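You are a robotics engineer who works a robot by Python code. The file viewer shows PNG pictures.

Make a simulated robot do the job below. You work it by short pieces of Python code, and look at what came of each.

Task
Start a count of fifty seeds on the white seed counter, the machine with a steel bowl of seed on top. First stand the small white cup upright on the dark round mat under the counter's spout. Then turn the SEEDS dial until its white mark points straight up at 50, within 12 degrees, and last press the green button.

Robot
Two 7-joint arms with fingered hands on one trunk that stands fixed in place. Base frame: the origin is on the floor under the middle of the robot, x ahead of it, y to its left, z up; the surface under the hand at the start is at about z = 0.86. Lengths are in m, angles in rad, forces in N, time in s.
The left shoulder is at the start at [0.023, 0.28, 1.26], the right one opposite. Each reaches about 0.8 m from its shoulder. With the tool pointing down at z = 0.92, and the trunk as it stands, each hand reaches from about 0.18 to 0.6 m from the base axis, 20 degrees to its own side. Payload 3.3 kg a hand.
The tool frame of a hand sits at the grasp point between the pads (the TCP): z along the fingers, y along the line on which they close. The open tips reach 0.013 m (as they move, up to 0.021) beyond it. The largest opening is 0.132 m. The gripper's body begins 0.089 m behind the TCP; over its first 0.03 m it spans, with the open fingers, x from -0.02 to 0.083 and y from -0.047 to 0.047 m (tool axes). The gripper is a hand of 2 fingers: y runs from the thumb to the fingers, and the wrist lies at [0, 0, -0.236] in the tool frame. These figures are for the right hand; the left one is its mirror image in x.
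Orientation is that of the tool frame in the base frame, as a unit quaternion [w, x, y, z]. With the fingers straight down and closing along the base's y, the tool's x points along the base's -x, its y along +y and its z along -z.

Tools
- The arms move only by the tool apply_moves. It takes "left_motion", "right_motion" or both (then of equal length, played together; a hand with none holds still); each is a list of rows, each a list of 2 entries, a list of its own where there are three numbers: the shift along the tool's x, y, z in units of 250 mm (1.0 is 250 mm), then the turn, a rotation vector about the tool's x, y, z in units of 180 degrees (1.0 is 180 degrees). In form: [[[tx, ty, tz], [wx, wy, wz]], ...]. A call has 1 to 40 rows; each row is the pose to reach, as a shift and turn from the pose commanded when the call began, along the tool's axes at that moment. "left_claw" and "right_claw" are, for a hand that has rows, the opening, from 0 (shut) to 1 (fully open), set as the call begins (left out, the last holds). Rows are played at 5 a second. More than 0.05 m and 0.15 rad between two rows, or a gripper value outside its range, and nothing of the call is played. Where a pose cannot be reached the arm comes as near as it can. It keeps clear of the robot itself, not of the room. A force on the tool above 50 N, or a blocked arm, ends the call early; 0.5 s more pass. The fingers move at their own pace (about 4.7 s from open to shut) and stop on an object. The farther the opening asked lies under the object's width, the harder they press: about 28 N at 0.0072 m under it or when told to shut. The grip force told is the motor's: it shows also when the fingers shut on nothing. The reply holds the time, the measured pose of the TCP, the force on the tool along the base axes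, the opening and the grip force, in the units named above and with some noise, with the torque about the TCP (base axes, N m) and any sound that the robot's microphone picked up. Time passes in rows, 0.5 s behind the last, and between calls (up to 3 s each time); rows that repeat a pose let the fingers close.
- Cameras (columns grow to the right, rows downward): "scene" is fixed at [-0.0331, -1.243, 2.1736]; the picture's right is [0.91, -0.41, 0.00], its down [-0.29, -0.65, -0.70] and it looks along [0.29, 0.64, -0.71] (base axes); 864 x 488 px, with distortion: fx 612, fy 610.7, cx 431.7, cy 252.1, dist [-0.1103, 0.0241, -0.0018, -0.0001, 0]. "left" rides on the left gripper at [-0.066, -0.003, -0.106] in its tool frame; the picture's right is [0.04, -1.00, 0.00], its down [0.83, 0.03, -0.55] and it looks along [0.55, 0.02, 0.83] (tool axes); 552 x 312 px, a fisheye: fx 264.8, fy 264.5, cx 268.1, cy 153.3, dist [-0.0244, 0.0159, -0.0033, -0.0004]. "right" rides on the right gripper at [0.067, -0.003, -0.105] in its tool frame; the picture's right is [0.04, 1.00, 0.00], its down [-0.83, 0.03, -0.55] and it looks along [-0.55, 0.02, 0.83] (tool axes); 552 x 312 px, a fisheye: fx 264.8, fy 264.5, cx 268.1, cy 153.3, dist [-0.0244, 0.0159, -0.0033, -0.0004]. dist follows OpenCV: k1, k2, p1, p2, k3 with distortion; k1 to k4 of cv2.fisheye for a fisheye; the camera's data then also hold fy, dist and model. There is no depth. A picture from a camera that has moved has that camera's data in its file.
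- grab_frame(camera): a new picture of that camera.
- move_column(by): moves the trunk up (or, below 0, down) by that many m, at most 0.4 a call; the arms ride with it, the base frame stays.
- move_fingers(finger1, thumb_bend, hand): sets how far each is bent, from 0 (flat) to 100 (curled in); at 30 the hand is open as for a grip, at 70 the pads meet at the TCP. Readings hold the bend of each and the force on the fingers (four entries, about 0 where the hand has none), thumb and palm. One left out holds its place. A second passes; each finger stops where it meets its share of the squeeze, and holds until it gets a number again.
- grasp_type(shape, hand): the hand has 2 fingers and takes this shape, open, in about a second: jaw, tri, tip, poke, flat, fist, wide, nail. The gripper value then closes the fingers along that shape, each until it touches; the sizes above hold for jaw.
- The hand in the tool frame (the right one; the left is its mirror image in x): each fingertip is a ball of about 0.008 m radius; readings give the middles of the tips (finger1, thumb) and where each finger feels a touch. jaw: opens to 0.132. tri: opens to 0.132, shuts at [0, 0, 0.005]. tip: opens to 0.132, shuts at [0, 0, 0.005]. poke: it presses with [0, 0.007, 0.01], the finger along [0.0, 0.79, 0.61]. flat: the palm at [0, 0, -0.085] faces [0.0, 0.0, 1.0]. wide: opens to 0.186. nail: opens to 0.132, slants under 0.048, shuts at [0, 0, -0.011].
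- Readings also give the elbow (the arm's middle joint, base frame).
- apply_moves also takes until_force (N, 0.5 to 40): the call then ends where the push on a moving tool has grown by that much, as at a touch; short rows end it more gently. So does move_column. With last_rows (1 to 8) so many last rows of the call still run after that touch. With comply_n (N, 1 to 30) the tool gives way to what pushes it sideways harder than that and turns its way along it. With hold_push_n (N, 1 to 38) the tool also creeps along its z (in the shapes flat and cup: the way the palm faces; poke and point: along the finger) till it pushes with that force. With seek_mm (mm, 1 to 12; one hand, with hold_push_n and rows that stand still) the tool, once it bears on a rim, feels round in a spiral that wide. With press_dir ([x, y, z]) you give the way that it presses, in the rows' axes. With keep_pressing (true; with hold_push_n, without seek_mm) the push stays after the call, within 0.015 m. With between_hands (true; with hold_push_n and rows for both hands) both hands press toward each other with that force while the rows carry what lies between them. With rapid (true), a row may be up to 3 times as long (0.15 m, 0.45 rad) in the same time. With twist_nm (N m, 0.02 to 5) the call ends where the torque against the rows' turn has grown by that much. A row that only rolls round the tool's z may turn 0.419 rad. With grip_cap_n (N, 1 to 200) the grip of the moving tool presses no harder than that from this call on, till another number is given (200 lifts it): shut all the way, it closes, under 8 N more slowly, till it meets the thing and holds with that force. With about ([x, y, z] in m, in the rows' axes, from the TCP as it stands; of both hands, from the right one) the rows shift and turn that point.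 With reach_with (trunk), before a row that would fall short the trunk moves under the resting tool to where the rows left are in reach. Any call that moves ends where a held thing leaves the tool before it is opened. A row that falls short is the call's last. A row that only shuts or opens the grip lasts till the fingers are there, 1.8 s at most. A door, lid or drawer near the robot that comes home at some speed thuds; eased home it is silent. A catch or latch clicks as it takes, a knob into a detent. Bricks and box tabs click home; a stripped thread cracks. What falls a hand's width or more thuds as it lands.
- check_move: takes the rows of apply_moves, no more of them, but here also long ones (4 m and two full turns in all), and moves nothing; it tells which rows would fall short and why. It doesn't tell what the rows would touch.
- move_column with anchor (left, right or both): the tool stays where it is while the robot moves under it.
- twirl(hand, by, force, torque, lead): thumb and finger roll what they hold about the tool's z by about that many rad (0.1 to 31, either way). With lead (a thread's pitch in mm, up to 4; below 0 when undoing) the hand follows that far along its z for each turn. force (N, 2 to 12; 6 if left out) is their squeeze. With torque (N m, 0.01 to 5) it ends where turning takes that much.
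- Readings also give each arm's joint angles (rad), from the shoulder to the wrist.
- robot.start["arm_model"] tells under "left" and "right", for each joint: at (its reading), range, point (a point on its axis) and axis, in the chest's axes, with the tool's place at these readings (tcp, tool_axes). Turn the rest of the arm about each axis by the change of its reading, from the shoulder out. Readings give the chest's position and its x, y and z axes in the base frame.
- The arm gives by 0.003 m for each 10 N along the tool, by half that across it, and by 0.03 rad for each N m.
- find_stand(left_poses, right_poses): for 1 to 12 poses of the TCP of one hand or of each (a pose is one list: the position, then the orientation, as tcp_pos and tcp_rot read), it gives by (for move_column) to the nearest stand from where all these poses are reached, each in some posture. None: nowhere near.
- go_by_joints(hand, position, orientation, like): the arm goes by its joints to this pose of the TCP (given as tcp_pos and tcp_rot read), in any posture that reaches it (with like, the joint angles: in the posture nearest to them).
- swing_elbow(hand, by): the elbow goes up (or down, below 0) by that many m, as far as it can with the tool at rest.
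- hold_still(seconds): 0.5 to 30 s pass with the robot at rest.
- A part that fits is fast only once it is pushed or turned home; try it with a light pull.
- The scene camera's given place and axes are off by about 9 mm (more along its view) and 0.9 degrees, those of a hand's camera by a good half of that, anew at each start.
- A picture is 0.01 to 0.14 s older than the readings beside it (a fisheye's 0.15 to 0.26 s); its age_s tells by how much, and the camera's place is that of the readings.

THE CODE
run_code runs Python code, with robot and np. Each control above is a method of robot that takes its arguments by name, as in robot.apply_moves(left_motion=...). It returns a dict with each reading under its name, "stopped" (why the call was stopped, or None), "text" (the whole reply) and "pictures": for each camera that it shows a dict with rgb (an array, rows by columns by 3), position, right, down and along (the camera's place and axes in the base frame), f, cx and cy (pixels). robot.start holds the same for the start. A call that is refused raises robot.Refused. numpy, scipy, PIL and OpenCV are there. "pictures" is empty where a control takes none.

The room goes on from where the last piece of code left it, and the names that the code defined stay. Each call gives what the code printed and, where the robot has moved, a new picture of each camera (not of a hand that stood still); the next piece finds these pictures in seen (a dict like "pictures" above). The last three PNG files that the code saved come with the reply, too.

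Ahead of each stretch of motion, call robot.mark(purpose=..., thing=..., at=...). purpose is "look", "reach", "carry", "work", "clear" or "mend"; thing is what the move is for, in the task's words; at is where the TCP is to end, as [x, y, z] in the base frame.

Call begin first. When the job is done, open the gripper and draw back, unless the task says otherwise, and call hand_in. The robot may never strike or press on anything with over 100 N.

Request:
begin()

```text
The code runs in /workdir/runs/start0.
clock: 0.0
left_tcp_pos: [0.3481, -0.0148, 1.2723]
left_tcp_rot: [-0.001, 0.0, 1.0, 0.002]
left_contact_force: [-0.6, -0.5, 0.0]
left_torque: [0.01, 0.02, 0.04]
left_width: 0.1318
left_grasp_force: 0.0
left_shape: jaw
left_bend: [30.0, 30.0]
left_finger forces: [0.1, 0.0, 0.1, 0.0, 0.0, 0.1]
left_fingertips: [[-0.0006, 0.0734, 0.0052], [0.0, -0.0757, 0.0052]]
left_joint angles: [2.763, -0.363, -2.368, 1.1, -0.518, 1.506, -1.251]
left_elbow: [0.145, 0.1588, 1.4966]
right_tcp_pos: [0.2924, -0.3724, 1.1506]
right_tcp_rot: [-0.002, 0.001, 1.0, 0.0]
right_contact_force: [-0.1, -0.4, 0.3]
right_torque: [0.03, -0.01, 0.03]
right_width: 0.1318
right_grasp_force: 0.0
right_shape: jaw
right_bend: [30.0, 30.0]
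right_finger forces: [0.0, 0.0, 0.0, 0.0, 0.0, 0.1]
right_fingertips: [[0.0007, 0.0736, 0.0052], [-0.0004, -0.075, 0.0045]]
right_joint angles: [-0.175, 2.421, 0.475, 2.149, -1.157, 0.761, 1.04]
right_elbow: [0.0916, -0.4631, 1.4773]
trunk travel left (down, up): [-0.541, 0.22]
chest position: [0.0051, -0.0011, 1.2594]
chest axes: [[0.9999, -0.0002, -0.0146], [0.0002, 1.0, 0.002], [0.0146, -0.002, 0.9999]]
at 0 s; pictures: scene, right, left
```

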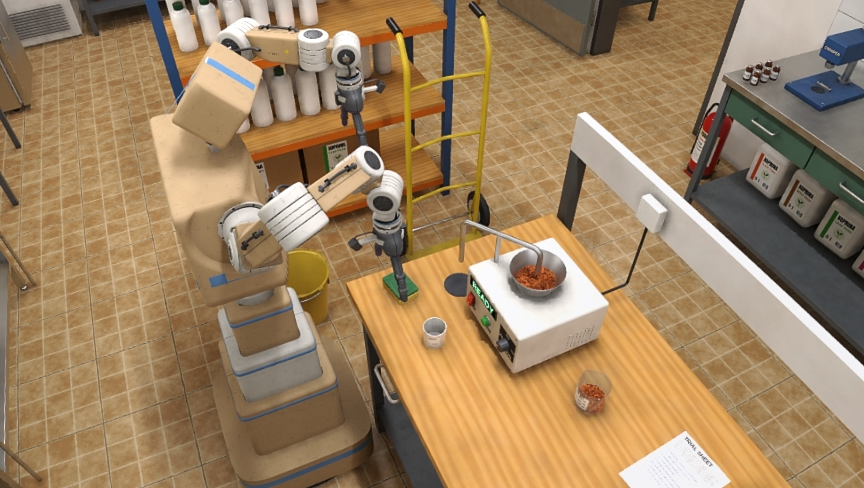

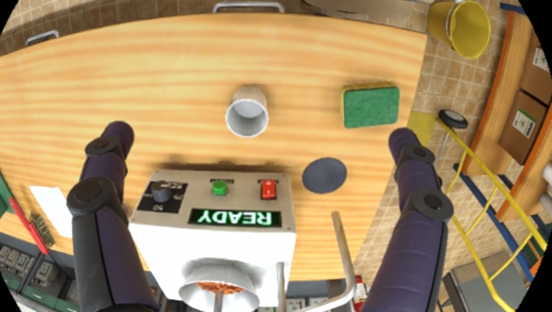

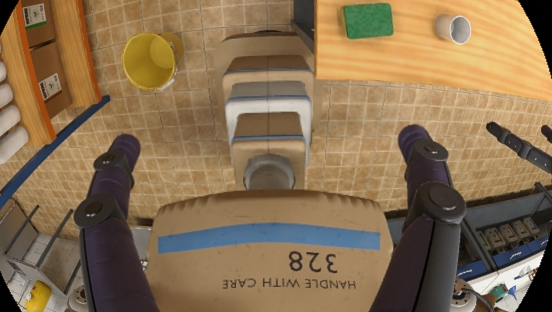

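```python
import cv2, os
from PIL import Image
from scipy.spatial.transform import Rotation as R
print(robot.start.keys())
P=robot.start['pictures']
for k,v in P.items():
    print(k,{a:b for a,b in v.items() if a!='rgb'})
print(robot.start['arm_model'])
def save(p,name,box=None,s=3):
    im=Image.fromarray(p['rgb'] if isinstance(p,dict) else p)
    if box: im=im.crop(box)
    im=im.resize((int(im.width*s),int(im.height*s)),Image.BICUBIC); im.save(name)
save(P['scene'],'s0.png',(340,180,660,420),4)
save(P['right'],'r0.png',None,3)
print(os.getcwd())
```

```text
dict_keys(['stopped', 'text', 'clock', 'left_tcp_pos', 'left_tcp_rot', 'left_contact_force', 'left_torque', 'left_width', 'left_grasp_force', 'left_shape', 'left_bend', 'left_finger forces', 'left_fingertips', 'left_joint angles', 'left_elbow', 'right_tcp_pos', 'right_tcp_rot', 'right_contact_force', 'right_torque', 'right_width', 'right_grasp_force', 'right_shape', 'right_bend', 'right_finger forces', 'right_fingertips', 'right_joint angles', 'right_elbow', 'trunk travel left (down, up)', 'chest position', 'chest axes', 'pictures', 'arm_model'])
scene {'position': array([-0.0331, -1.243 ,  2.1736]), 'right': array([ 0.9118, -0.4107,  0.    ]), 'down': array([-0.2927, -0.6498, -0.7015]), 'along': array([ 0.2881,  0.6396, -0.7126]), 'f': 612.0, 'cx': 431.7, 'cy': 252.1, 'fy': 610.7, 'dist': array([-1.103e-01,  2.410e-02, -1.800e-03, -1.000e-04,  0.000e+00]), 'model': 'radial', 'age_s': 0.107}
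right {'position': array([ 0.2246, -0.3736,  1.2545]), 'right': array([-3.950e-02,  9.992e-01, -4.000e-04]), 'down': array([0.8323, 0.0331, 0.5533]), 'along': array([ 0.5528,  0.0216, -0.8329]), 'f': 264.8, 'cx': 268.1, 'cy': 153.3, 'fy': 264.5, 'dist': array([-0.0244,  0.0159, -0.0033, -0.0004]), 'model': 'fisheye', 'age_s': 0.164}
left {'position': array([ 0.4148, -0.0172,  1.3789]), 'right': array([-0.042 , -0.9991, -0.003 ]), 'down': array([-0.8328,  0.0334,  0.5525]), 'along': array([-0.5519,  0.0257, -0.8335]), 'f': 264.8, 'cx': 268.1, 'cy': 153.3, 'fy': 264.5, 'dist': array([-0.0244,  0.0159, -0.0033, -0.0004]), 'model': 'fisheye', 'age_s': 0.205}
{'left': {'at': [2.76355, -0.36233, -2.36824, 1.09938, -0.51749, 1.50692, -1.25053], 'range': [[-1.15192, 2.96706], [-0.40143, 2.56563], [-2.56563, 2.56563], [0.03491, 2.51327], [-1.46608, 1.46608], [-2.00713, 2.00713], [-3.00197, 3.00197]], 'point': [[0.0167, 0.2167, 0.0005], [0.0167, 0.2828, 0.0004], [0.0467, 0.2519, 0.0764], [0.1328, 0.1615, 0.24], [0.2664, 0.0139, 0.2598], [0.3335, -0.0084, 0.2565], [0.3344, -0.0085, 0.2015]], 'axis': [[0.0, -1.0, 0.002], [-0.9303, 0.0008, 0.3667], [-0.3429, 0.3528, -0.8706], [0.7429, 0.6691, -0.0215], [-0.0444, 0.0172, -0.9989], [0.3152, 0.949, 0.0024], [-0.0162, 0.0029, 0.9999]], 'slides': [False, False, False, False, False, False, False], 'tcp': [0.3373, -0.0091, 0.0201], 'tool_axes': [[-0.9999, 0.0004, -0.0162], [0.0004, 1.0, -0.0029], [0.0162, -0.0029, -0.9999]]}, 'right': {'at': [-0.17366, 2.4206, 0.47543, 2.14798, -1.1568, 0.76096, 1.04039], 'range': [[-1.15192, 2.96706], [-0.40143, 2.56563], [-2.56563, 2.56563], [0.03491, 2.51327], [-1.46608, 1.46608], [-2.00713, 2.00713], [-3.00197, 3.00197]], 'point': [[0.0167, -0.2116, 0.0013], [0.0167, -0.2777, 0.0015], [0.0279, -0.3352,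 0.0663], [0.0802, -0.4598, 0.2215], [0.2377, -0.3418, 0.1854], [0.2806, -0.3667, 0.1349], [0.2815, -0.3669, 0.08]], 'axis': [[0.0, -1.0, 0.002], [-0.9854, 0.0004, 0.1703], [0.1279, -0.6587, 0.7415], [-0.3511, 0.6691, 0.655], [0.6132, -0.3643, 0.7009], [0.5065, 0.8622, 0.0049], [0.0161, -0.0037, -0.9999]], 'slides': [False, False, False, False, False, False, False], 'tcp': [0.2844, -0.3676, -0.1014], 'tool_axes': [[-0.9999, 0.0008, -0.0161], [0.0008, 1.0, -0.0037], [0.0161, -0.0037, -0.9999]]}}
/workdir/runs/start0
at 0 s; pictures: s0.png, r0.png
```

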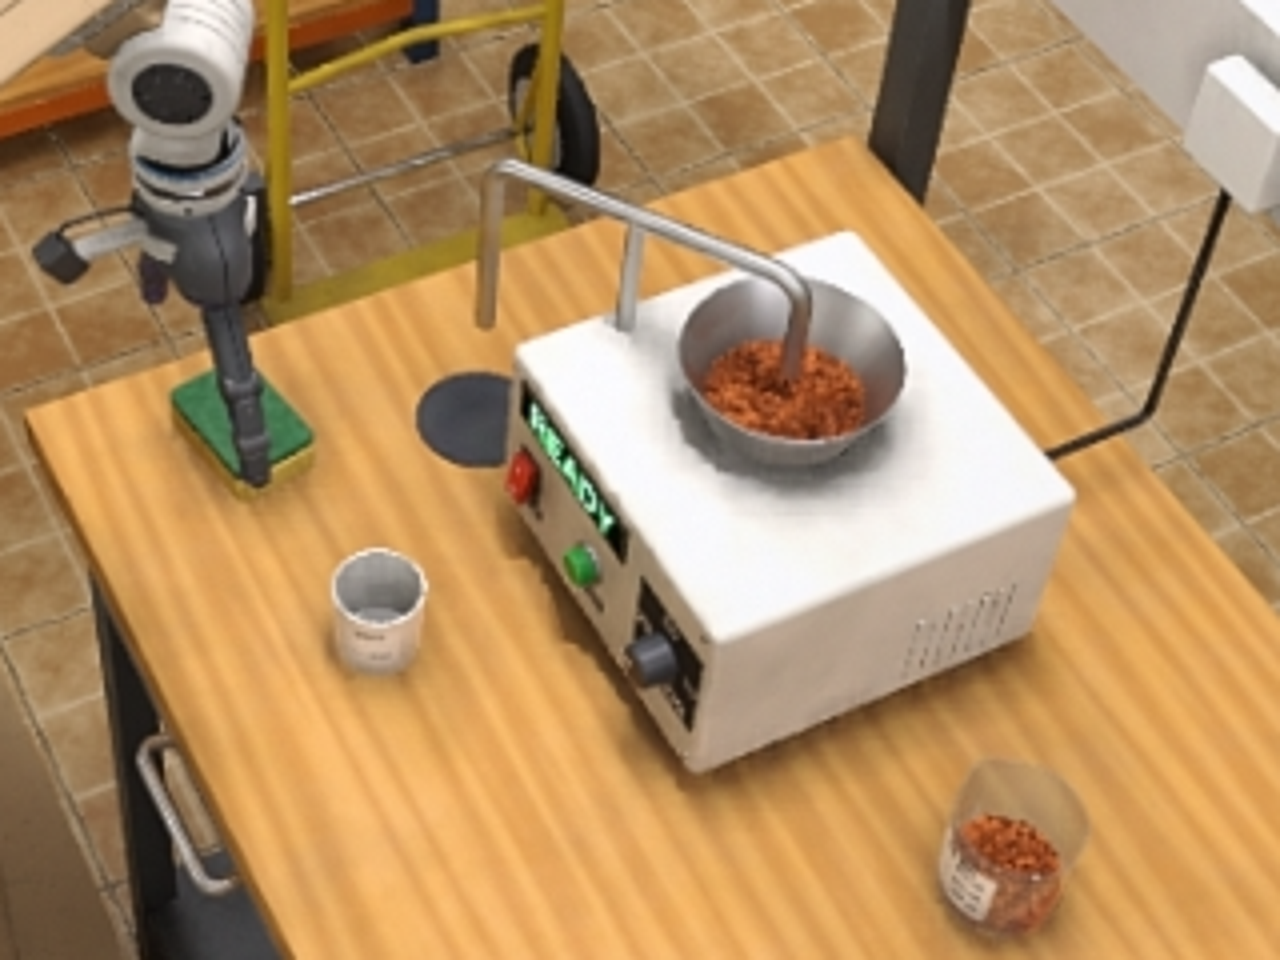

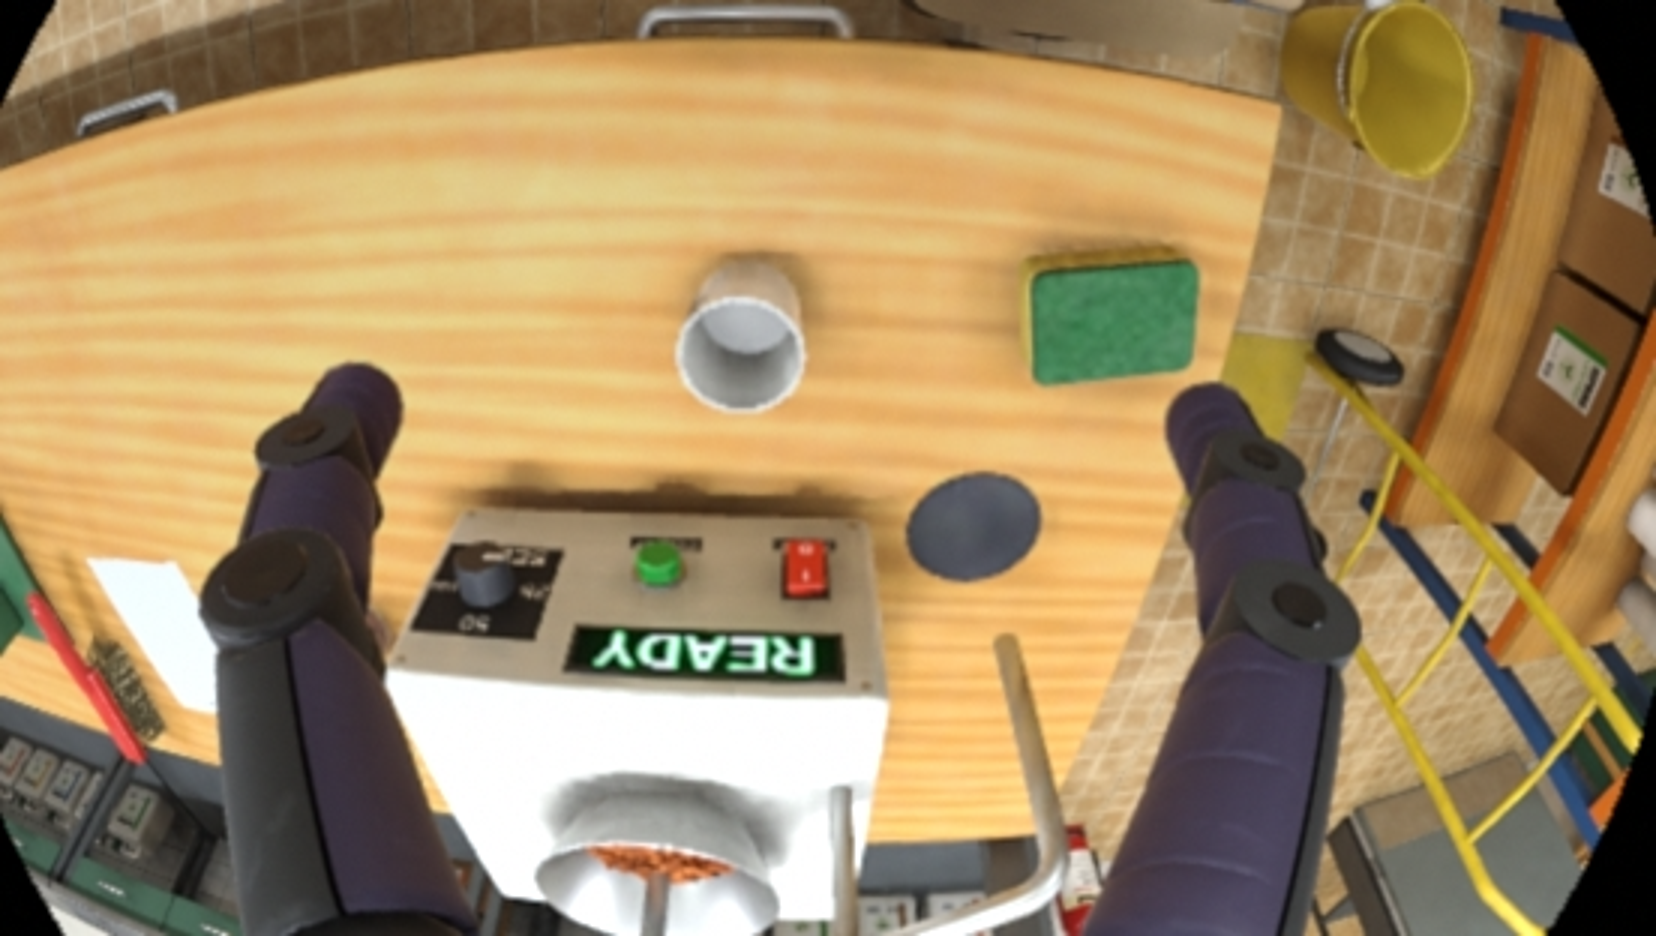

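```python
def K(p): return np.array([[p['f'],0,p['cx']],[0,p.get('fy',p['f']),p['cy']],[0,0,1.]])
def Rm(p): return np.array([p['right'],p['down'],p['along']]).T
def ray(p,uv):
    a=np.array(uv,float).reshape(1,1,2)
    if p['model']=='fisheye': n=cv2.fisheye.undistortPoints(a,K(p),np.array(p['dist'],float))
    else: n=cv2.undistortPoints(a,K(p),np.array(p['dist'],float))
    d=Rm(p)@np.array([*n.ravel(),1]); return np.array(p['position']),d/np.linalg.norm(d)
def proj(p,X):
    X=np.array(X,float).reshape(-1,3); c=(X-p['position'])@Rm(p)
    if p['model']=='fisheye': u,_=cv2.fisheye.projectPoints(c.reshape(-1,1,3),np.zeros(3),np.zeros(3),K(p),np.array(p['dist'],float))
    else: u,_=cv2.projectPoints(c,np.zeros(3),np.zeros(3),K(p),np.array(p['dist'],float))
    return u.reshape(-1,2).squeeze()
def onz(p,uv,z):
    o,d=ray(p,uv); return o+d*(z-o[2])/d[2]
def onplane(p,uv,x0,n):
    o,d=ray(p,uv); return o+d*np.dot(np.array(x0)-o,n)/np.dot(d,n)
def tri(*obs):
    A=np.zeros((3,3));b=np.zeros(3);rs=[]
    for p,uv in obs:
        o,d=ray(p,uv);M=np.eye(3)-np.outer(d,d);A+=M;b+=M@o;rs.append((o,M))
    X=np.linalg.solve(A,b); return X,[round(float(np.linalg.norm(M@(X-o))),4) for o,M in rs]
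np.set_printoptions(precision=4,suppress=True)
S=lambda x,y:(340+x/4-0.5,180+y/4-0.5)
H=lambda x,y:(x/3-0.5,y/3-0.5)
pts={'cuprim':(S(379,587),H(741,353)),'mat':(S(472,419),H(974,526)),'spout':(S(486,325),H(1005,640)),
'green':(S(577,567),H(658,558)),'red':(S(519,476),H(806,565)),'knob':(S(641,663),H(481,560)),
'topL':(S(517,349),H(887,698)),'topR':(S(718,641),H(385,672)),'botR':(S(692,772),H(465,508)),'tablecorner':(S(26,412),H(1280,104)),
'spongeA':(S(313,437),H(1036,384)),'post':(S(624,328),H(841,791)),'bend':(S(500,168),H(1050,880))}
for k,(a,b) in pts.items():
    print(k,*tri((P['scene'],a),(P['right'],b)),onz(P['scene'],a,.86),onz(P['right'],b,.86))
save(P['left'],'l0.png',(300,0,552,140),5)
save(P['right'],'r0.png',(120,150,360,250),6)
```

```text
cuprim [ 0.3596 -0.395   0.9659] [0.0047, 0.0047] [ 0.3888 -0.3231  0.86  ] [ 0.4161 -0.4019  0.86  ]
mat [ 0.4786 -0.2735  0.9335] [0.0035, 0.0035] [ 0.5122 -0.2125  0.86  ] [ 0.532  -0.2534  0.86  ]
spout [ 0.4902 -0.2662  1.0087] [0.0067, 0.0067] [ 0.5625 -0.1327  0.86  ] [ 0.6385 -0.2106  0.86  ]
green [ 0.4733 -0.435   0.9678] [0.0002, 0.0002] [ 0.5184 -0.363   0.86  ] [ 0.5671 -0.458   0.86  ]
red [ 0.4673 -0.3632  0.9784] [0.0019, 0.0019] [ 0.5188 -0.2742  0.86  ] [ 0.5682 -0.36    0.86  ]
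knob [ 0.4704 -0.5228  0.9792] [0.0009, 0.0009] [ 0.5196 -0.4516  0.86  ] [ 0.5784 -0.5874  0.86  ]
topL [ 0.4802 -0.3271  1.0506] [0.0057, 0.0057] [ 0.5725 -0.1641  0.86  ] [ 0.705  -0.2915  0.86  ]
topR [ 0.4944 -0.5618  1.0369] [0.0015, 0.0015] [ 0.5747 -0.4571  0.86  ] [ 0.7175 -0.715   0.86  ]
botR [ 0.4922 -0.5635  0.9071] [0.0032, 0.0032] [ 0.5084 -0.54    0.86  ] [ 0.5328 -0.5892  0.86  ]
tablecorner [ 0.2257 -0.1363  0.913 ] [0.0181, 0.0181] [ 0.2225 -0.0749  0.86  ] [ 0.2423 -0.1145  0.86  ]
spongeA [ 0.3641 -0.2761  0.979 ] [0.002, 0.002] [ 0.4015 -0.1814  0.86  ] [ 0.4274 -0.2325  0.86  ]
post [ 0.5494 -0.3407  1.0526] [0.0059, 0.0059] [ 0.6547 -0.1777  0.86  ] [ 0.8421 -0.3175  0.86  ]
bend [ 0.5023 -0.2601  1.132 ] [0.0121, 0.0121] [0.6488 0.0177 0.86  ] [ 1.0581 -0.0573  0.86  ]
at 0 s; pictures: l0.png, r0.png
```

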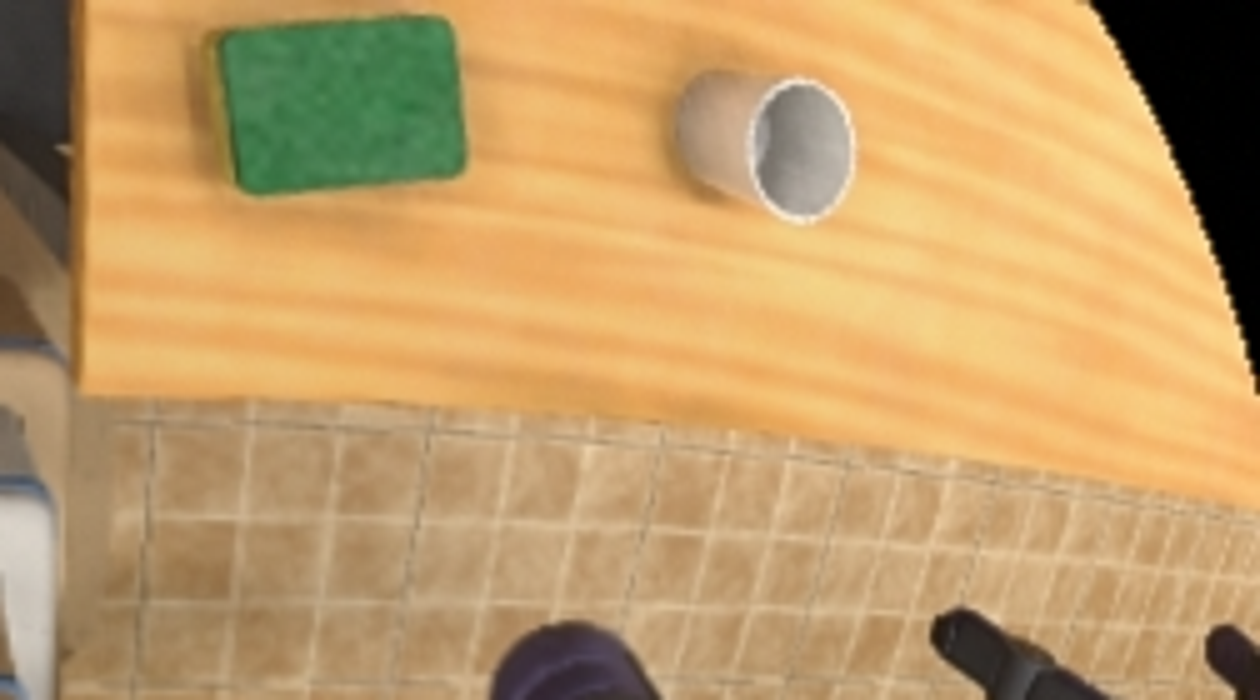

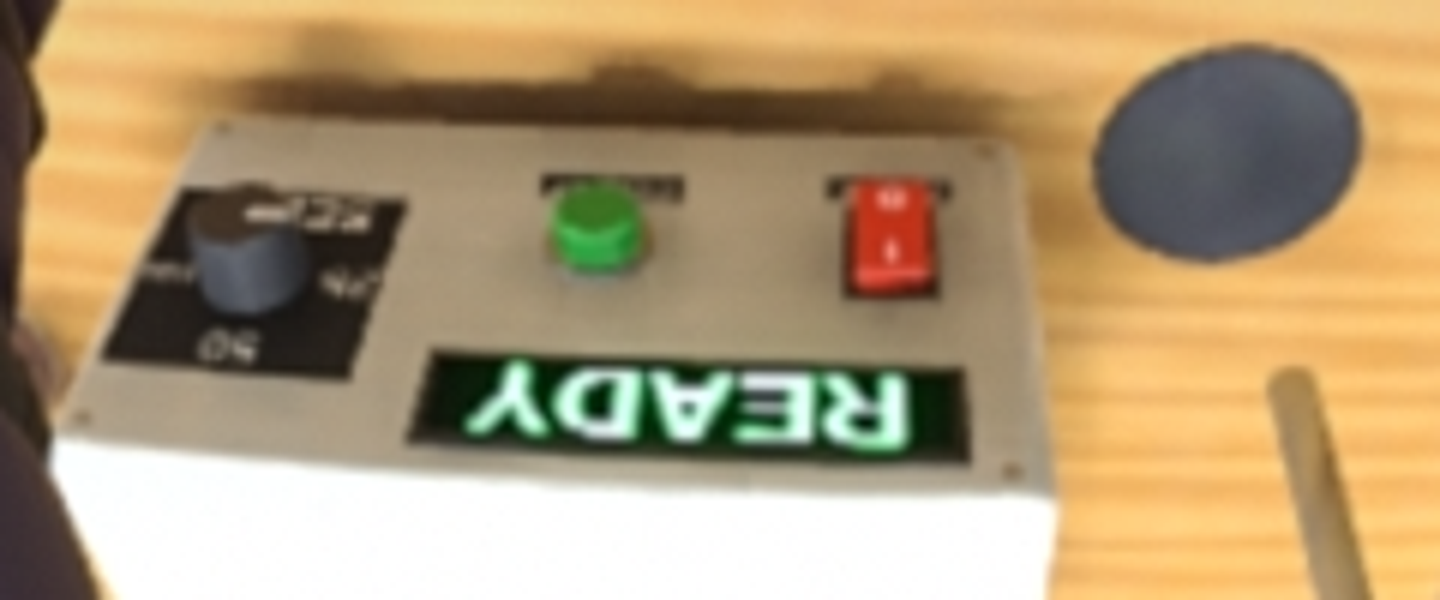

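```python
L=lambda x,y:(300+x/5-0.5,y/5-0.5)
print('cuprim',tri((P['left'],L(803,150)),(P['right'],H(741,353))))
print('corner',tri((P['left'],L(82,394)),(P['right'],H(1280,104))))
print('sponge far right',tri((P['left'],L(452,17)),(P['right'],H(1036,384))))
print('sponge near right',tri((P['left'],L(467,176)),(P['right'],H(1032,274))))
print('sponge near left',tri((P['left'],L(238,196)),(P['right'],H(1196,261))))
print('sponge far left',tri((P['left'],L(220,33)),(P['right'],H(1193,368))))
def Q(q): return R.from_quat([q[1],q[2],q[3],q[0]])
st=robot.start
for h in ['right','left']:
    for t in st[h+'_fingertips']:
        X=np.array(st[h+'_tcp_pos'])+Q(st[h+'_tcp_rot']).apply(t)
        print(h,X,'scene',proj(P['scene'],X),'own',proj(P[h],X),'left',proj(P['left'],X))
save(P['scene'],'s0.png',(320,60,480,320),5)
save(P['left'],'l0.png',None,3)
```

```text
cuprim (array([ 0.391 , -0.3995,  0.9177]), [0.0031, 0.0031])
corner (array([ 0.2452, -0.1079,  0.8479]), [0.0027, 0.0027])
sponge far right (array([ 0.4171, -0.2436,  0.8868]), [0.0036, 0.0036])
sponge near right (array([ 0.3541, -0.2558,  0.8853]), [0.0026, 0.0026])
sponge near left (array([ 0.338 , -0.1617,  0.8806]), [0.0024, 0.0024])
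sponge far left (array([ 0.4007, -0.1503,  0.8865]), [0.0041, 0.0041])
right [ 0.2918 -0.2988  1.1454] scene [392.5583 257.4869] own [401.8227 149.7164] left [488.5611 125.6977]
right [ 0.2926 -0.4474  1.1461] scene [418.0749 301.6625] own [124.9986 142.4499] left [541.6855 127.4243]
left [0.3487 0.0586 1.2674] scene [360.2247 128.9376] own [135.0899 145.9492] left [135.0899 145.9492]
left [ 0.3481 -0.0905  1.2668] scene [380.287  160.5516] own [409.1806 137.0069] left [409.1806 137.0069]
at 0 s; pictures: s0.png, l0.png
```

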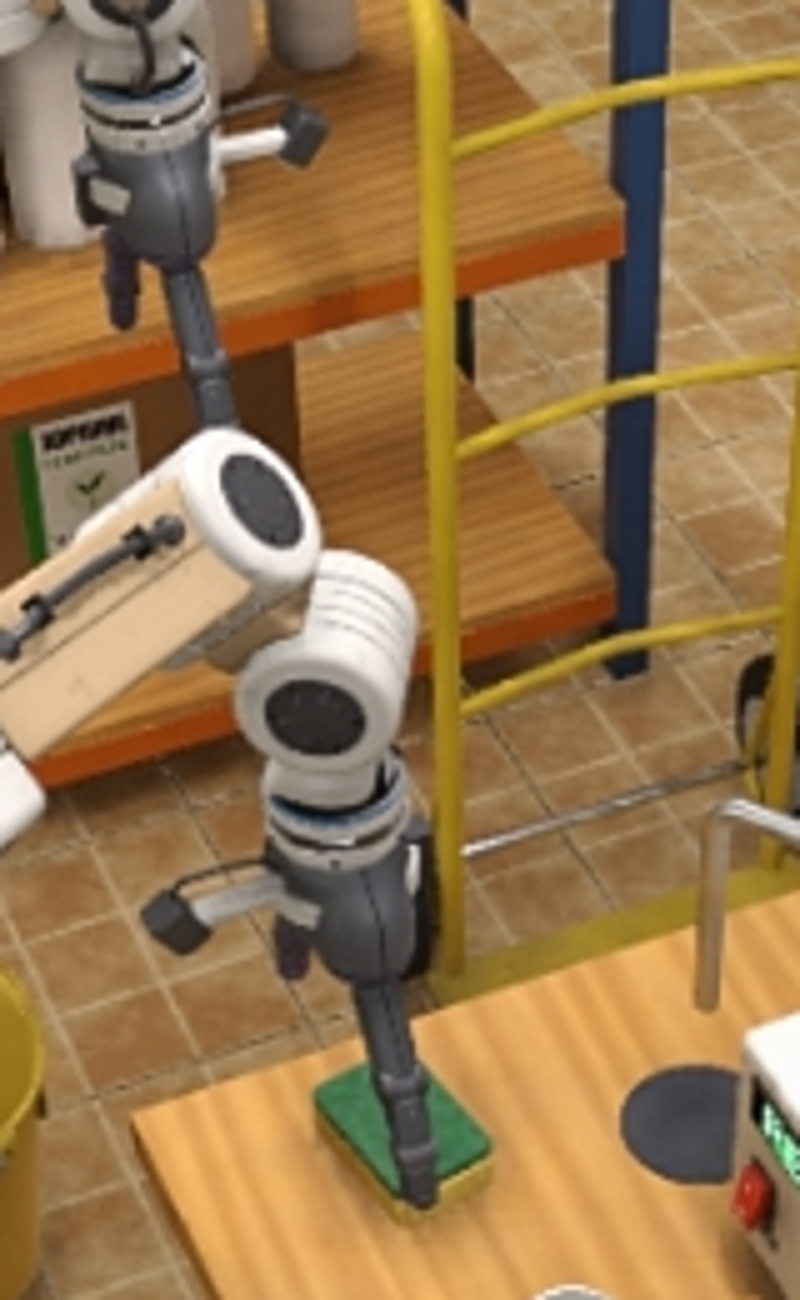

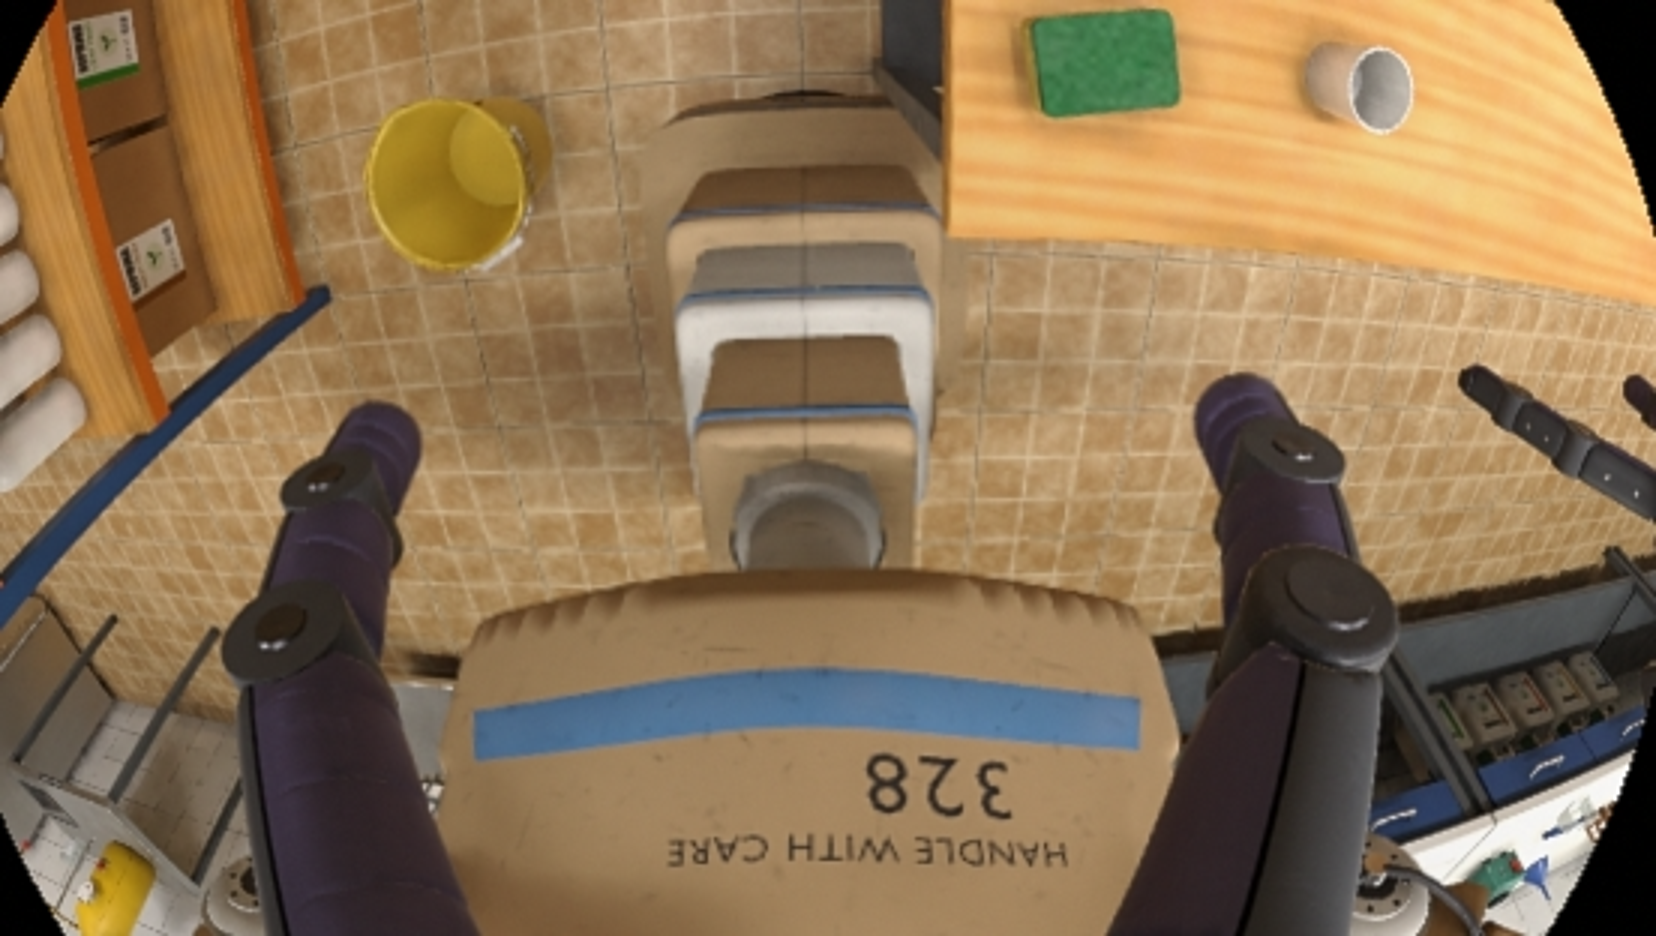

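```python
from scipy.optimize import least_squares
def corr(p,c):
    q=dict(p); M=Rm(p); U,_,Vt=np.linalg.svd(M); M=U@Vt
    q['position']=np.array(p['position'])+M@c[:3]; M2=M@R.from_rotvec(c[3:]).as_matrix()
    q['right'],q['down'],q['along']=M2.T; return q
views={'s0':('scene',P['scene']),'r0':('right',P['right']),'l0':('left',P['left'])}
obs=[]
for k,(a,b) in pts.items():
    sg=2.5 if k in('bend','botR','red','post') else 1.2
    obs+= [(k,'s0',a,sg*0.7),(k,'r0',b,sg)]
obs+=[('cuprim','l0',L(803,150),1),('tablecorner','l0',L(82,394),1),('spongeA','l0',L(452,17),1.5),
('spB','l0',L(467,176),1.5),('spB','r0',H(1032,274),1.5),('spC','l0',L(238,196),1.5),('spC','r0',H(1196,261),1.5),('spC','s0',S(170,396),1.2),('spD','l0',L(220,33),1.5),('spD','r0',H(1193,368),1.5)]
def tips(st,h): return [np.array(st[h+'_tcp_pos'])+Q(st[h+'_tcp_rot']).apply(t) for t in st[h+'_fingertips']]
rt=tips(st,'right');lt=tips(st,'left')
known=[(rt[0],'s0',(378,252.7),1),(rt[1],'s0',(403.5,297.9),1),(lt[0],'s0',(344.1,123),1),
(rt[0],'r0',(402,141),3.5),(rt[1],'r0',(119,135.5),3.5),(lt[0],'l0',(127,147),3.5),(lt[1],'l0',(412.3,138),3.5),
(rt[0],'l0',H(1476,383),1.5),(rt[1],'l0',H(1637,390),1.5)]
cams=['scene','right','left']
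def bundle(extra=None,verbose=True):
    names=sorted({o[0] for o in obs})
    X0=np.array([tri(*[(views[o[1]][1],o[2]) for o in obs if o[0]==n])[0] for n in names])
    def f(x):
        C={c:x[6*i:6*i+6] for i,c in enumerate(cams)}; X=dict(zip(names,x[18:].reshape(-1,3)))
        V={k:corr(p,C[c]) for k,(c,p) in views.items()}
        r=[]
        for n,v,uv,s in obs: r+=list((proj(V[v],X[n])-uv)/s)
        for Y,v,uv,s in known: r+=list((proj(V[v],Y)-uv)/s)
        for c in cams:
            k=1 if c=='scene' else .55
            r+=list(C[c][:3]/(0.008*k))+list(C[c][3:]/(0.013*k))
        r+=[(X['mat'][2]-X['tablecorner'][2]-0.002)/0.001,(X['tablecorner'][2]-0.86)/0.008,(X['topL'][2]-X['topR'][2])/0.001,(X['topL'][2]-X['post'][2])/0.002]
        r+=list((X['mat'][:2]-X['spout'][:2])/0.003)
        if extra: r+=extra(X)
        return np.array(r)
    s=least_squares(f,np.r_[np.zeros(18),X0.ravel()],loss='soft_l1',f_scale=1.5,x_scale=0.01)
    C={c:s.x[6*i:6*i+6] for i,c in enumerate(cams)}; X=dict(zip(names,s.x[18:].reshape(-1,3)))
    if verbose:
        print(C)
        for n in names: print(n,X[n],[(o[1],np.round(s.fun[2*i:2*i+2]*o[3],1).tolist()) for i,o in enumerate(obs) if o[0]==n])
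        print('known',[np.round(s.fun[2*(len(obs)+i):2*(len(obs)+i)+2]*o[3],1).tolist() for i,o in enumerate(known)])
    return C,X
C,X=bundle()
r0=corr(P['right'],C['right'])
zt=X['cuprim'][2]
print('rim',[onz(r0,H(*u),zt) for u in[(678,353),(805,353),(741,297),(741,411)]])
zt=X['mat'][2]
print('mat',[onz(r0,H(*u),zt) for u in[(907,535),(1041,518),(982,473),(965,581)]])
print('base',[onz(r0,H(*u),zt) for u in[(750,256)]])
```

```text
{'scene': array([ 0.0062, -0.0042,  0.0031, -0.0112,  0.0191,  0.0066]), 'right': array([ 0.0014,  0.0038,  0.0034, -0.004 ,  0.0026,  0.009 ]), 'left': array([ 0.0017, -0.0008,  0.0059,  0.0023, -0.0011, -0.0037])}
bend [ 0.5438 -0.254   1.1078] [('s0', [0.0, 0.1]), ('r0', [0.1, 0.1])]
botR [ 0.5242 -0.5775  0.8756] [('s0', [0.1, -0.1]), ('r0', [-0.1, -0.3])]
cuprim [ 0.3933 -0.3948  0.9202] [('s0', [-0.3, 0.1]), ('r0', [-0.1, 0.2]), ('l0', [-0.1, -0.1])]
green [ 0.5119 -0.4407  0.9302] [('s0', [-0.0, 0.1]), ('r0', [0.0, 0.1])]
knob [ 0.5025 -0.5356  0.9507] [('s0', [-0.2, 0.3]), ('r0', [0.2, 0.5])]
mat [ 0.5396 -0.2495  0.8603] [('s0', [0.8, 0.2]), ('r0', [0.5, -0.2])]
post [ 0.5987 -0.3381  1.0158] [('s0', [1.0, -0.0]), ('r0', [0.6, -2.2])]
red [ 0.5121 -0.3601  0.9326] [('s0', [-0.1, 0.2]), ('r0', [0.1, 0.2])]
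spB [ 0.3571 -0.2525  0.8903] [('l0', [0.2, -0.2]), ('r0', [0.1, -0.1])]
spC [ 0.3421 -0.16    0.8872] [('l0', [0.3, -0.6]), ('r0', [0.1, 0.1]), ('s0', [-0.7, 0.1])]
spD [ 0.4028 -0.1489  0.8932] [('l0', [-0.2, 0.3]), ('r0', [-0.2, 0.2])]
spongeA [ 0.4183 -0.2406  0.8922] [('s0', [0.2, -0.1]), ('r0', [0.1, -0.1]), ('l0', [-0.1, 0.3])]
spout [ 0.5415 -0.2501  0.9599] [('s0', [-0.5, -0.2]), ('r0', [-0.3, -0.2])]
tablecorner [ 0.2517 -0.1072  0.8582] [('s0', [-0.5, 0.2]), ('r0', [0.3, 0.8]), ('l0', [0.3, 0.0])]
topL [ 0.5242 -0.3226  1.0152] [('s0', [-0.5, -0.2]), ('r0', [-0.4, 0.5])]
topR [ 0.5248 -0.5775  1.0153] [('s0', [0.3, -0.3]), ('r0', [-0.0, -0.7])]
known [[0.1, 0.0], [0.3, -0.9], [0.8, 0.5], [-0.2, -0.8], [0.1, -0.1], [0.6, 0.3], [0.1, 1.0], [-0.3, -0.0], [-0.9, -0.5]]
rim [array([ 0.3934, -0.4243,  0.9202]), array([ 0.3921, -0.3647,  0.9202]), array([ 0.3645, -0.3945,  0.9202]), array([ 0.4243, -0.3948,  0.9202])]
mat [array([ 0.5481, -0.2936,  0.8603]), array([ 0.533 , -0.2061,  0.8603]), array([ 0.4985, -0.2521,  0.8603]), array([ 0.5881, -0.2488,  0.8603])]
base [array([ 0.3654, -0.3938,  0.8603])]
at 0 s; pictures: none, as the robot has not moved
```

```python
from scipy.spatial.transform import Slerp
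Rdown=Q([0,0,1,0])
def ori(pitch,roll=0,yaw=0): return R.from_euler('z',yaw,degrees=True)*R.from_euler('y',-pitch,degrees=True)*Rdown*R.from_euler('z',roll,degrees=True)
def wxyz(r): q=r.as_quat(); return [q[3],q[0],q[1],q[2]]
cmd=[np.array(st['right_tcp_pos']),Rdown]
def rows_of(poses,base=None):
    p0,r0=base or cmd
    return [[(r0.inv().apply(np.array(p)-p0)/0.25).tolist(),((r0.inv()*r).as_rotvec()/np.pi).tolist()] for p,r in poses]
am=st['arm_model']['right']; cp=np.array(st['chest position']); ca=np.array(st['chest axes']).T
def fk(q):
    T=np.eye(4);pp=[]
    for i in range(7):
        a=np.array(am['axis'][i]);a/=np.linalg.norm(a);p=np.array(am['point'][i])
        pp.append(cp+ca@(T[:3,:3]@p+T[:3,3]))
        M=R.from_rotvec(a*(q[i]-am['at'][i])).as_matrix();Ti=np.eye(4);Ti[:3,:3]=M;Ti[:3,3]=p-M@p;T=T@Ti
    return cp+ca@(T[:3,:3]@np.array(am['tcp'])+T[:3,3]),R.from_matrix(ca@T[:3,:3]@np.array(am['tool_axes']).T),pp
lo,hi=np.array(am['range']).T
def ik(p,r,q0,free7=False):
    l,h=lo.copy(),hi.copy()
    if free7: l[6]=-9;h[6]=9
    def f(q):
        a,b,_=fk(q); return np.r_[(a-p)*100,(b*r.inv()).as_rotvec()*30,(q-q0)*0.3,(q-(lo+hi)/2)[:6]/(hi-lo)[:6]*0.3]
    s=least_squares(f,np.clip(q0,l+1e-4,h-1e-4),bounds=(l,h)); return s.x,np.linalg.norm(s.fun[:6])
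q=np.array(st['right_joint angles']); print(fk(q)[0])
Rc=ori(38); zc=Rc.apply([0,0,1]); print(zc,Rc.apply([1,0,0]))
G=np.array([.393,-.395,.9]); M=np.array([.541,-.25,.902]); KN=np.array([.5,-.5356,.9507])
plan=[(G-.09*zc,Rc),(G-.012*zc,Rc),(M-.012*zc-[.07,0,-.015],Rc),(M-.012*zc,Rc),(M-.1*zc,Rc),(np.array([.44,-.4,.99]),ori(65,45)),(KN-[.06,0,0],ori(90,90)),(KN,ori(90,90)),(KN,ori(90,135)),(KN,ori(90,180)),(np.array([.5,-.44,.93]),ori(90,180))]
for p,r in plan:
    q,e=ik(p,r,q,True); print(p,q.round(2),round(e,3),fk(q)[2][3])
print(robot.check_move(right_motion=rows_of(plan))['text'])
```

```text
[ 0.2874 -0.3687  1.1526]
[ 0.6157  0.     -0.788 ] [-0.788   0.     -0.6157]
[ 0.3376 -0.395   0.9709] [-0.17  1.73 -0.22  2.51 -0.67 -0.7   0.64] 0.038 [ 0.0561 -0.5673  1.2942]
[ 0.3856 -0.395   0.9095] [ 0.1   1.28 -0.4   2.22 -0.81 -0.76  0.31] 0.007 [ 0.0563 -0.5542  1.1677]
[ 0.4636 -0.25    0.9265] [ 0.97  0.7  -1.06  2.   -1.47 -0.98  0.98] 0.043 [ 0.2247 -0.4473  1.1337]
[ 0.5336 -0.25    0.9115] [ 1.03  0.65 -1.14  1.66 -1.08 -0.89  0.55] 0.006 [ 0.2385 -0.4347  1.1405]
[ 0.4794 -0.25    0.9808] [ 1.37  0.72 -1.37  2.02 -1.47 -0.75  1.2 ] 0.017 [ 0.2554 -0.4489  1.2147]
[ 0.44 -0.4   0.99] [ 0.8   1.46 -1.62  2.25  0.54 -0.72  0.42] 0.036 [ 0.0641 -0.5649  1.2157]
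[ 0.44   -0.5356  0.9507] [ 0.33  1.21 -1.52  1.37  1.21 -0.04  1.42] 0.017 [ 0.0627 -0.5414  1.1378]
[ 0.5    -0.5356  0.9507] [ 0.44  1.11 -1.43  1.22  1.02 -0.    1.45] 0.002 [ 0.0888 -0.5275  1.1214]
[ 0.5    -0.5356  0.9507] [ 0.33  1.1  -1.24  1.24  0.94  0.05  2.18] 0.004 [ 0.0783 -0.5266  1.1153]
[ 0.5    -0.5356  0.9507] [ 0.21  1.08 -1.04  1.27  0.86  0.11  2.89] 0.003 [ 0.0675 -0.5245  1.1081]
[ 0.5  -0.44  0.93] [ 0.19  0.94 -1.06  1.46  0.9  -0.04  2.61] 0.003 [ 0.0696 -0.5003  1.0751]
right hand would fall short: row 1, 3, 4, 5, 6, 7, 8, 9, 10, 11 (row 1: joint 2, 4 at its end (1 is at the shoulder); short by 0.069 m and 0.262 rad; another posture of the arm reaches the last pose; with reach_with the robot looks for a place from which the rows are in reach)
right fingertips at the last pose, as now bent (base frame): [[0.503, -0.513, 0.931], [0.503, -0.365, 0.931]]
at 0 s; pictures: scene
```

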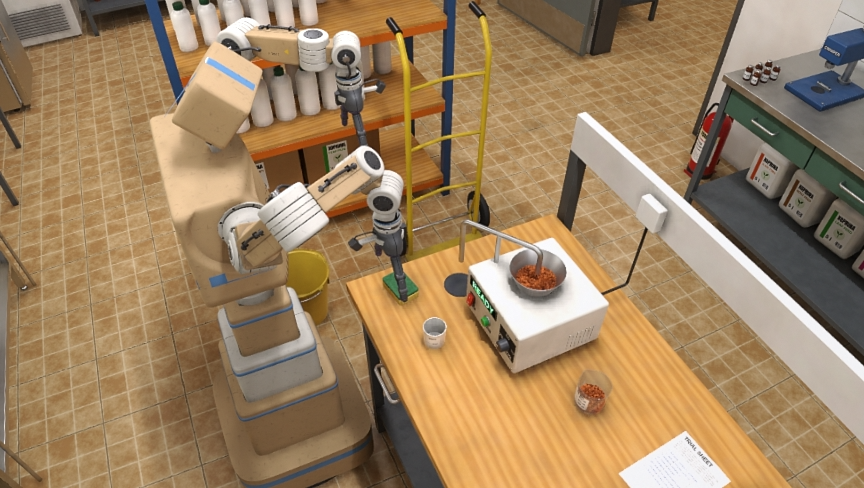

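```python
from scipy.interpolate import PchipInterpolator
def path(wps,v=0.03,w=0.11,base=None,ease=True,n=None):
    b=base or cmd; ps=[np.array(b[0])]+[np.array(p,float) for p,r in wps]; rs=[b[1]]+[r for p,r in wps]
    d=[max(np.linalg.norm(ps[i+1]-ps[i])/v,(rs[i].inv()*rs[i+1]).magnitude()/w,1e-3) for i in range(len(wps))]
    t=np.r_[0,np.cumsum(d)]; n=n or max(2,int(np.ceil(t[-1]*(1.2 if ease else 1))))
    u=np.arange(1,n+1)/n
    if ease:
        a=.17; u=np.where(u<a,u**2/(2*a),np.where(u>1-a,1-a-(1-u)**2/(2*a),u-a/2))/(1-a)
    u=np.clip(u*t[-1],0,t[-1]); f=PchipInterpolator(t,np.array(ps)); s=Slerp(t,R.concatenate(rs))
    return [(f(x),s(x)) for x in u]
def chk(pl): print(robot.check_move(right_motion=rows_of(pl))['text'].split('\nright fingertips')[0])
for pit,yaw in[(38,0),(38,20),(35,20),(35,35)]:
    Rg=ori(pit,0,yaw);zg=Rg.apply([0,0,1]);Rc=ori(pit);zc=Rc.apply([0,0,1])
    plan=[(np.array([.345,-.40,1.03]),ori(14,0,yaw/2)),(G-.065*zg,Rg),(G-.012*zg,Rg),(G-.012*zg+[0.01,0,.04],Rg),(M-.012*zc-[.06,0,-.015],Rc),(M-.012*zc,Rc),(M-.08*zc,Rc),(np.array([.44,-.42,.97]),ori(60,45)),(KN-[.06,0,0],ori(90,90)),(KN,ori(90,90)),(KN,ori(90,135)),(KN,ori(90,180)),(np.array([.5,-.44,.93]),ori(90,180))]
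    print(pit,yaw);chk(plan)
```

```text
38 0
right hand would fall short: row 5, 6, 7, 9, 10, 11, 12, 13 (row 5: joint 1, 2 at its end (1 is at the shoulder); short by 0.041 m and 0.0 rad; another posture of the arm reaches the last pose; with reach_with the robot looks for a place from which the rows are in reach)
38 20
every row is in reach
35 20
every row is in reach
35 35
every row is in reach
at 0 s; pictures: scene
```

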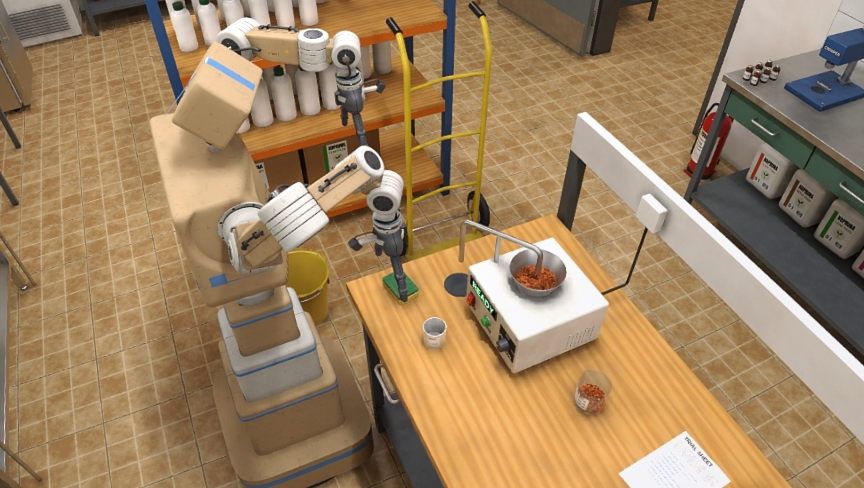

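```python
last=None
def show(o):
    print('stopped',o['stopped'])
    print('\n'.join(l for l in o['text'].split('\n') if not l.startswith('left') and not l.startswith('chest axes')))
def go(wps,claw=None,v=0.03,w=0.11,ease=True,n=None,quiet=False,raw=False,**kw):
    global last
    pl=wps if raw else path(wps,v,w,ease=ease,n=n)
    if claw is not None: kw['right_claw']=claw
    o=robot.apply_moves(right_motion=rows_of(pl),**kw); last=o
    if o['stopped']: cmd[0]=np.array(o['right_tcp_pos']);cmd[1]=Q(o['right_tcp_rot'])
    else: cmd[0]=np.array(pl[-1][0]);cmd[1]=pl[-1][1]
    if not quiet: show(o)
    print('err',np.array(o['right_tcp_pos'])-pl[-1][0],np.degrees((Q(o['right_tcp_rot'])*pl[-1][1].inv()).as_rotvec()))
    return o
pit,yaw=37,25
Rg=ori(pit,0,yaw);zg=Rg.apply([0,0,1]);Rc=ori(pit);zc=Rc.apply([0,0,1])
plan=[(np.array([.345,-.405,1.03]),ori(14,0,yaw/2)),(G-.07*zg,Rg),(G-.012*zg,Rg),(G-.012*zg+[0.01,0,.04],Rg),(M-.012*zc-[.06,0,-.015],Rc),(M-.012*zc,Rc),(M-.08*zc,Rc),(np.array([.44,-.42,.97]),ori(60,45)),(KN-[.06,0,0],ori(90,90)),(KN,ori(90,90)),(KN,ori(90,135)),(KN,ori(90,180)),(np.array([.5,-.44,.93]),ori(90,180))]
t=robot.check_move(right_motion=rows_of(path(plan[:2])+plan[2:]))['text'];print(t)
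if 'every row' in t:
    robot.mark(purpose='reach',thing='small white cup',at=(G-.012*zg).tolist())
    o1=go(plan[:2],claw=0.74)
```

```text
every row is in reach
right fingertips at the last pose, as now bent (base frame): [[0.503, -0.513, 0.931], [0.503, -0.365, 0.931]]
stopped None
clock: 3.2
right_tcp_pos: [0.3515, -0.4114, 0.957]
right_tcp_rot: [0.308, -0.205, 0.926, 0.068]
right_contact_force: [-0.4, -0.1, -0.4]
right_torque: [-0.04, -0.02, 0.0]
right_width: 0.0972
right_grasp_force: 0.0
right_shape: jaw
right_bend: [41.0, 41.0]
right_finger forces: [0.0, 0.0, 0.0, 0.0, 0.1, 0.0]
right_fingertips: [[-0.0007, 0.0571, 0.0055], [0.0, -0.0563, 0.0045]]
right_joint angles: [0.159, 1.819, -0.691, 2.243, -0.344, -0.155, 0.0]
right_elbow: [0.0349, -0.5669, 1.3155]
right joints allow a turn about the tool's z of: [2.967, -2.967]
trunk travel left (down, up): [-0.541, 0.22]
chest position: [0.0054, -0.003, 1.2579]
err [-0.0033  0.0014  0.0011] [-0.106   0.1809 -0.0407]
at 3 s; pictures: scene, right
```

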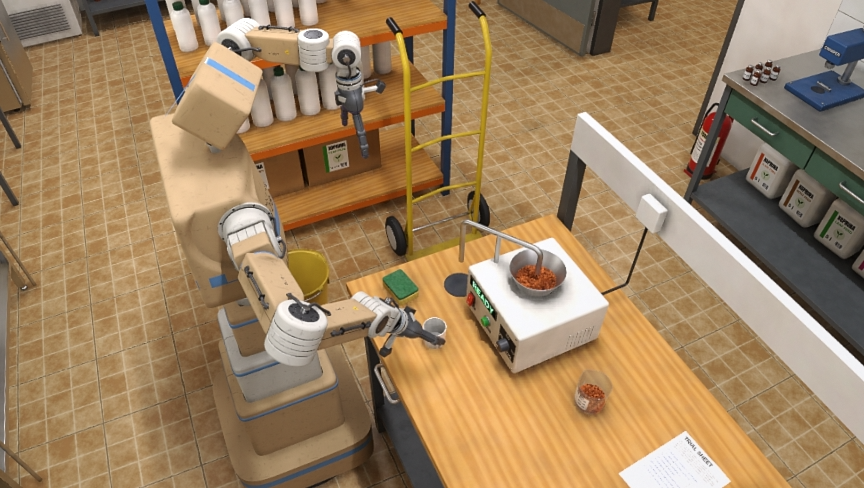

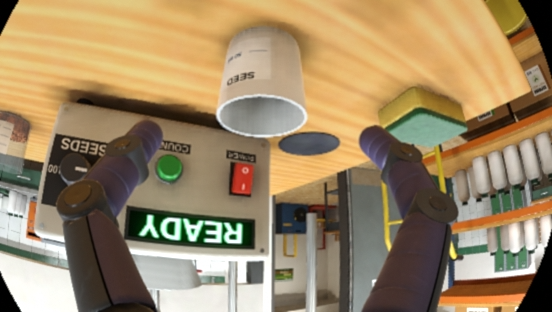

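```python
g=robot.grab_frame(camera='right'); print(g.keys()); r1=g['pictures']['right']; print(g['text'])
print(r1['position'],seen['right']['position'])
views['r1']=('right',r1)
def overlay(p,cam,pts3,name,s=3,box=None):
    q=corr(p,C[cam]); im=cv2.resize(p['rgb'],None,fx=s,fy=s,interpolation=cv2.INTER_CUBIC)
    for u in np.atleast_2d(proj(q,pts3)): cv2.circle(im,(int(round((u[0]+.5)*s)),int(round((u[1]+.5)*s))),2,(255,0,255),-1)
    im=Image.fromarray(im)
    if box: im=im.crop([b*s for b in box])
    im.save(name)
def circ(c,r,n=24,ax=2):
    a=np.linspace(0,2*np.pi,n,endpoint=False); o=np.zeros((n,3)); i,j=[k for k in range(3) if k!=ax]; o[:,i]=np.cos(a)*r;o[:,j]=np.sin(a)*r; return o+c
overlay(r1,'right',np.vstack([list(X.values()),circ(X['cuprim'],.03),circ([*X['cuprim'][:2],.858],.027),circ(X['mat'],.045)]),'r1.png')
```

```text
dict_keys(['stopped', 'text', 'taken', 'pictures'])
taken
[ 0.2452 -0.4636  1.0004] [ 0.2452 -0.4636  1.0004]
at 3 s; pictures: r1.png
```

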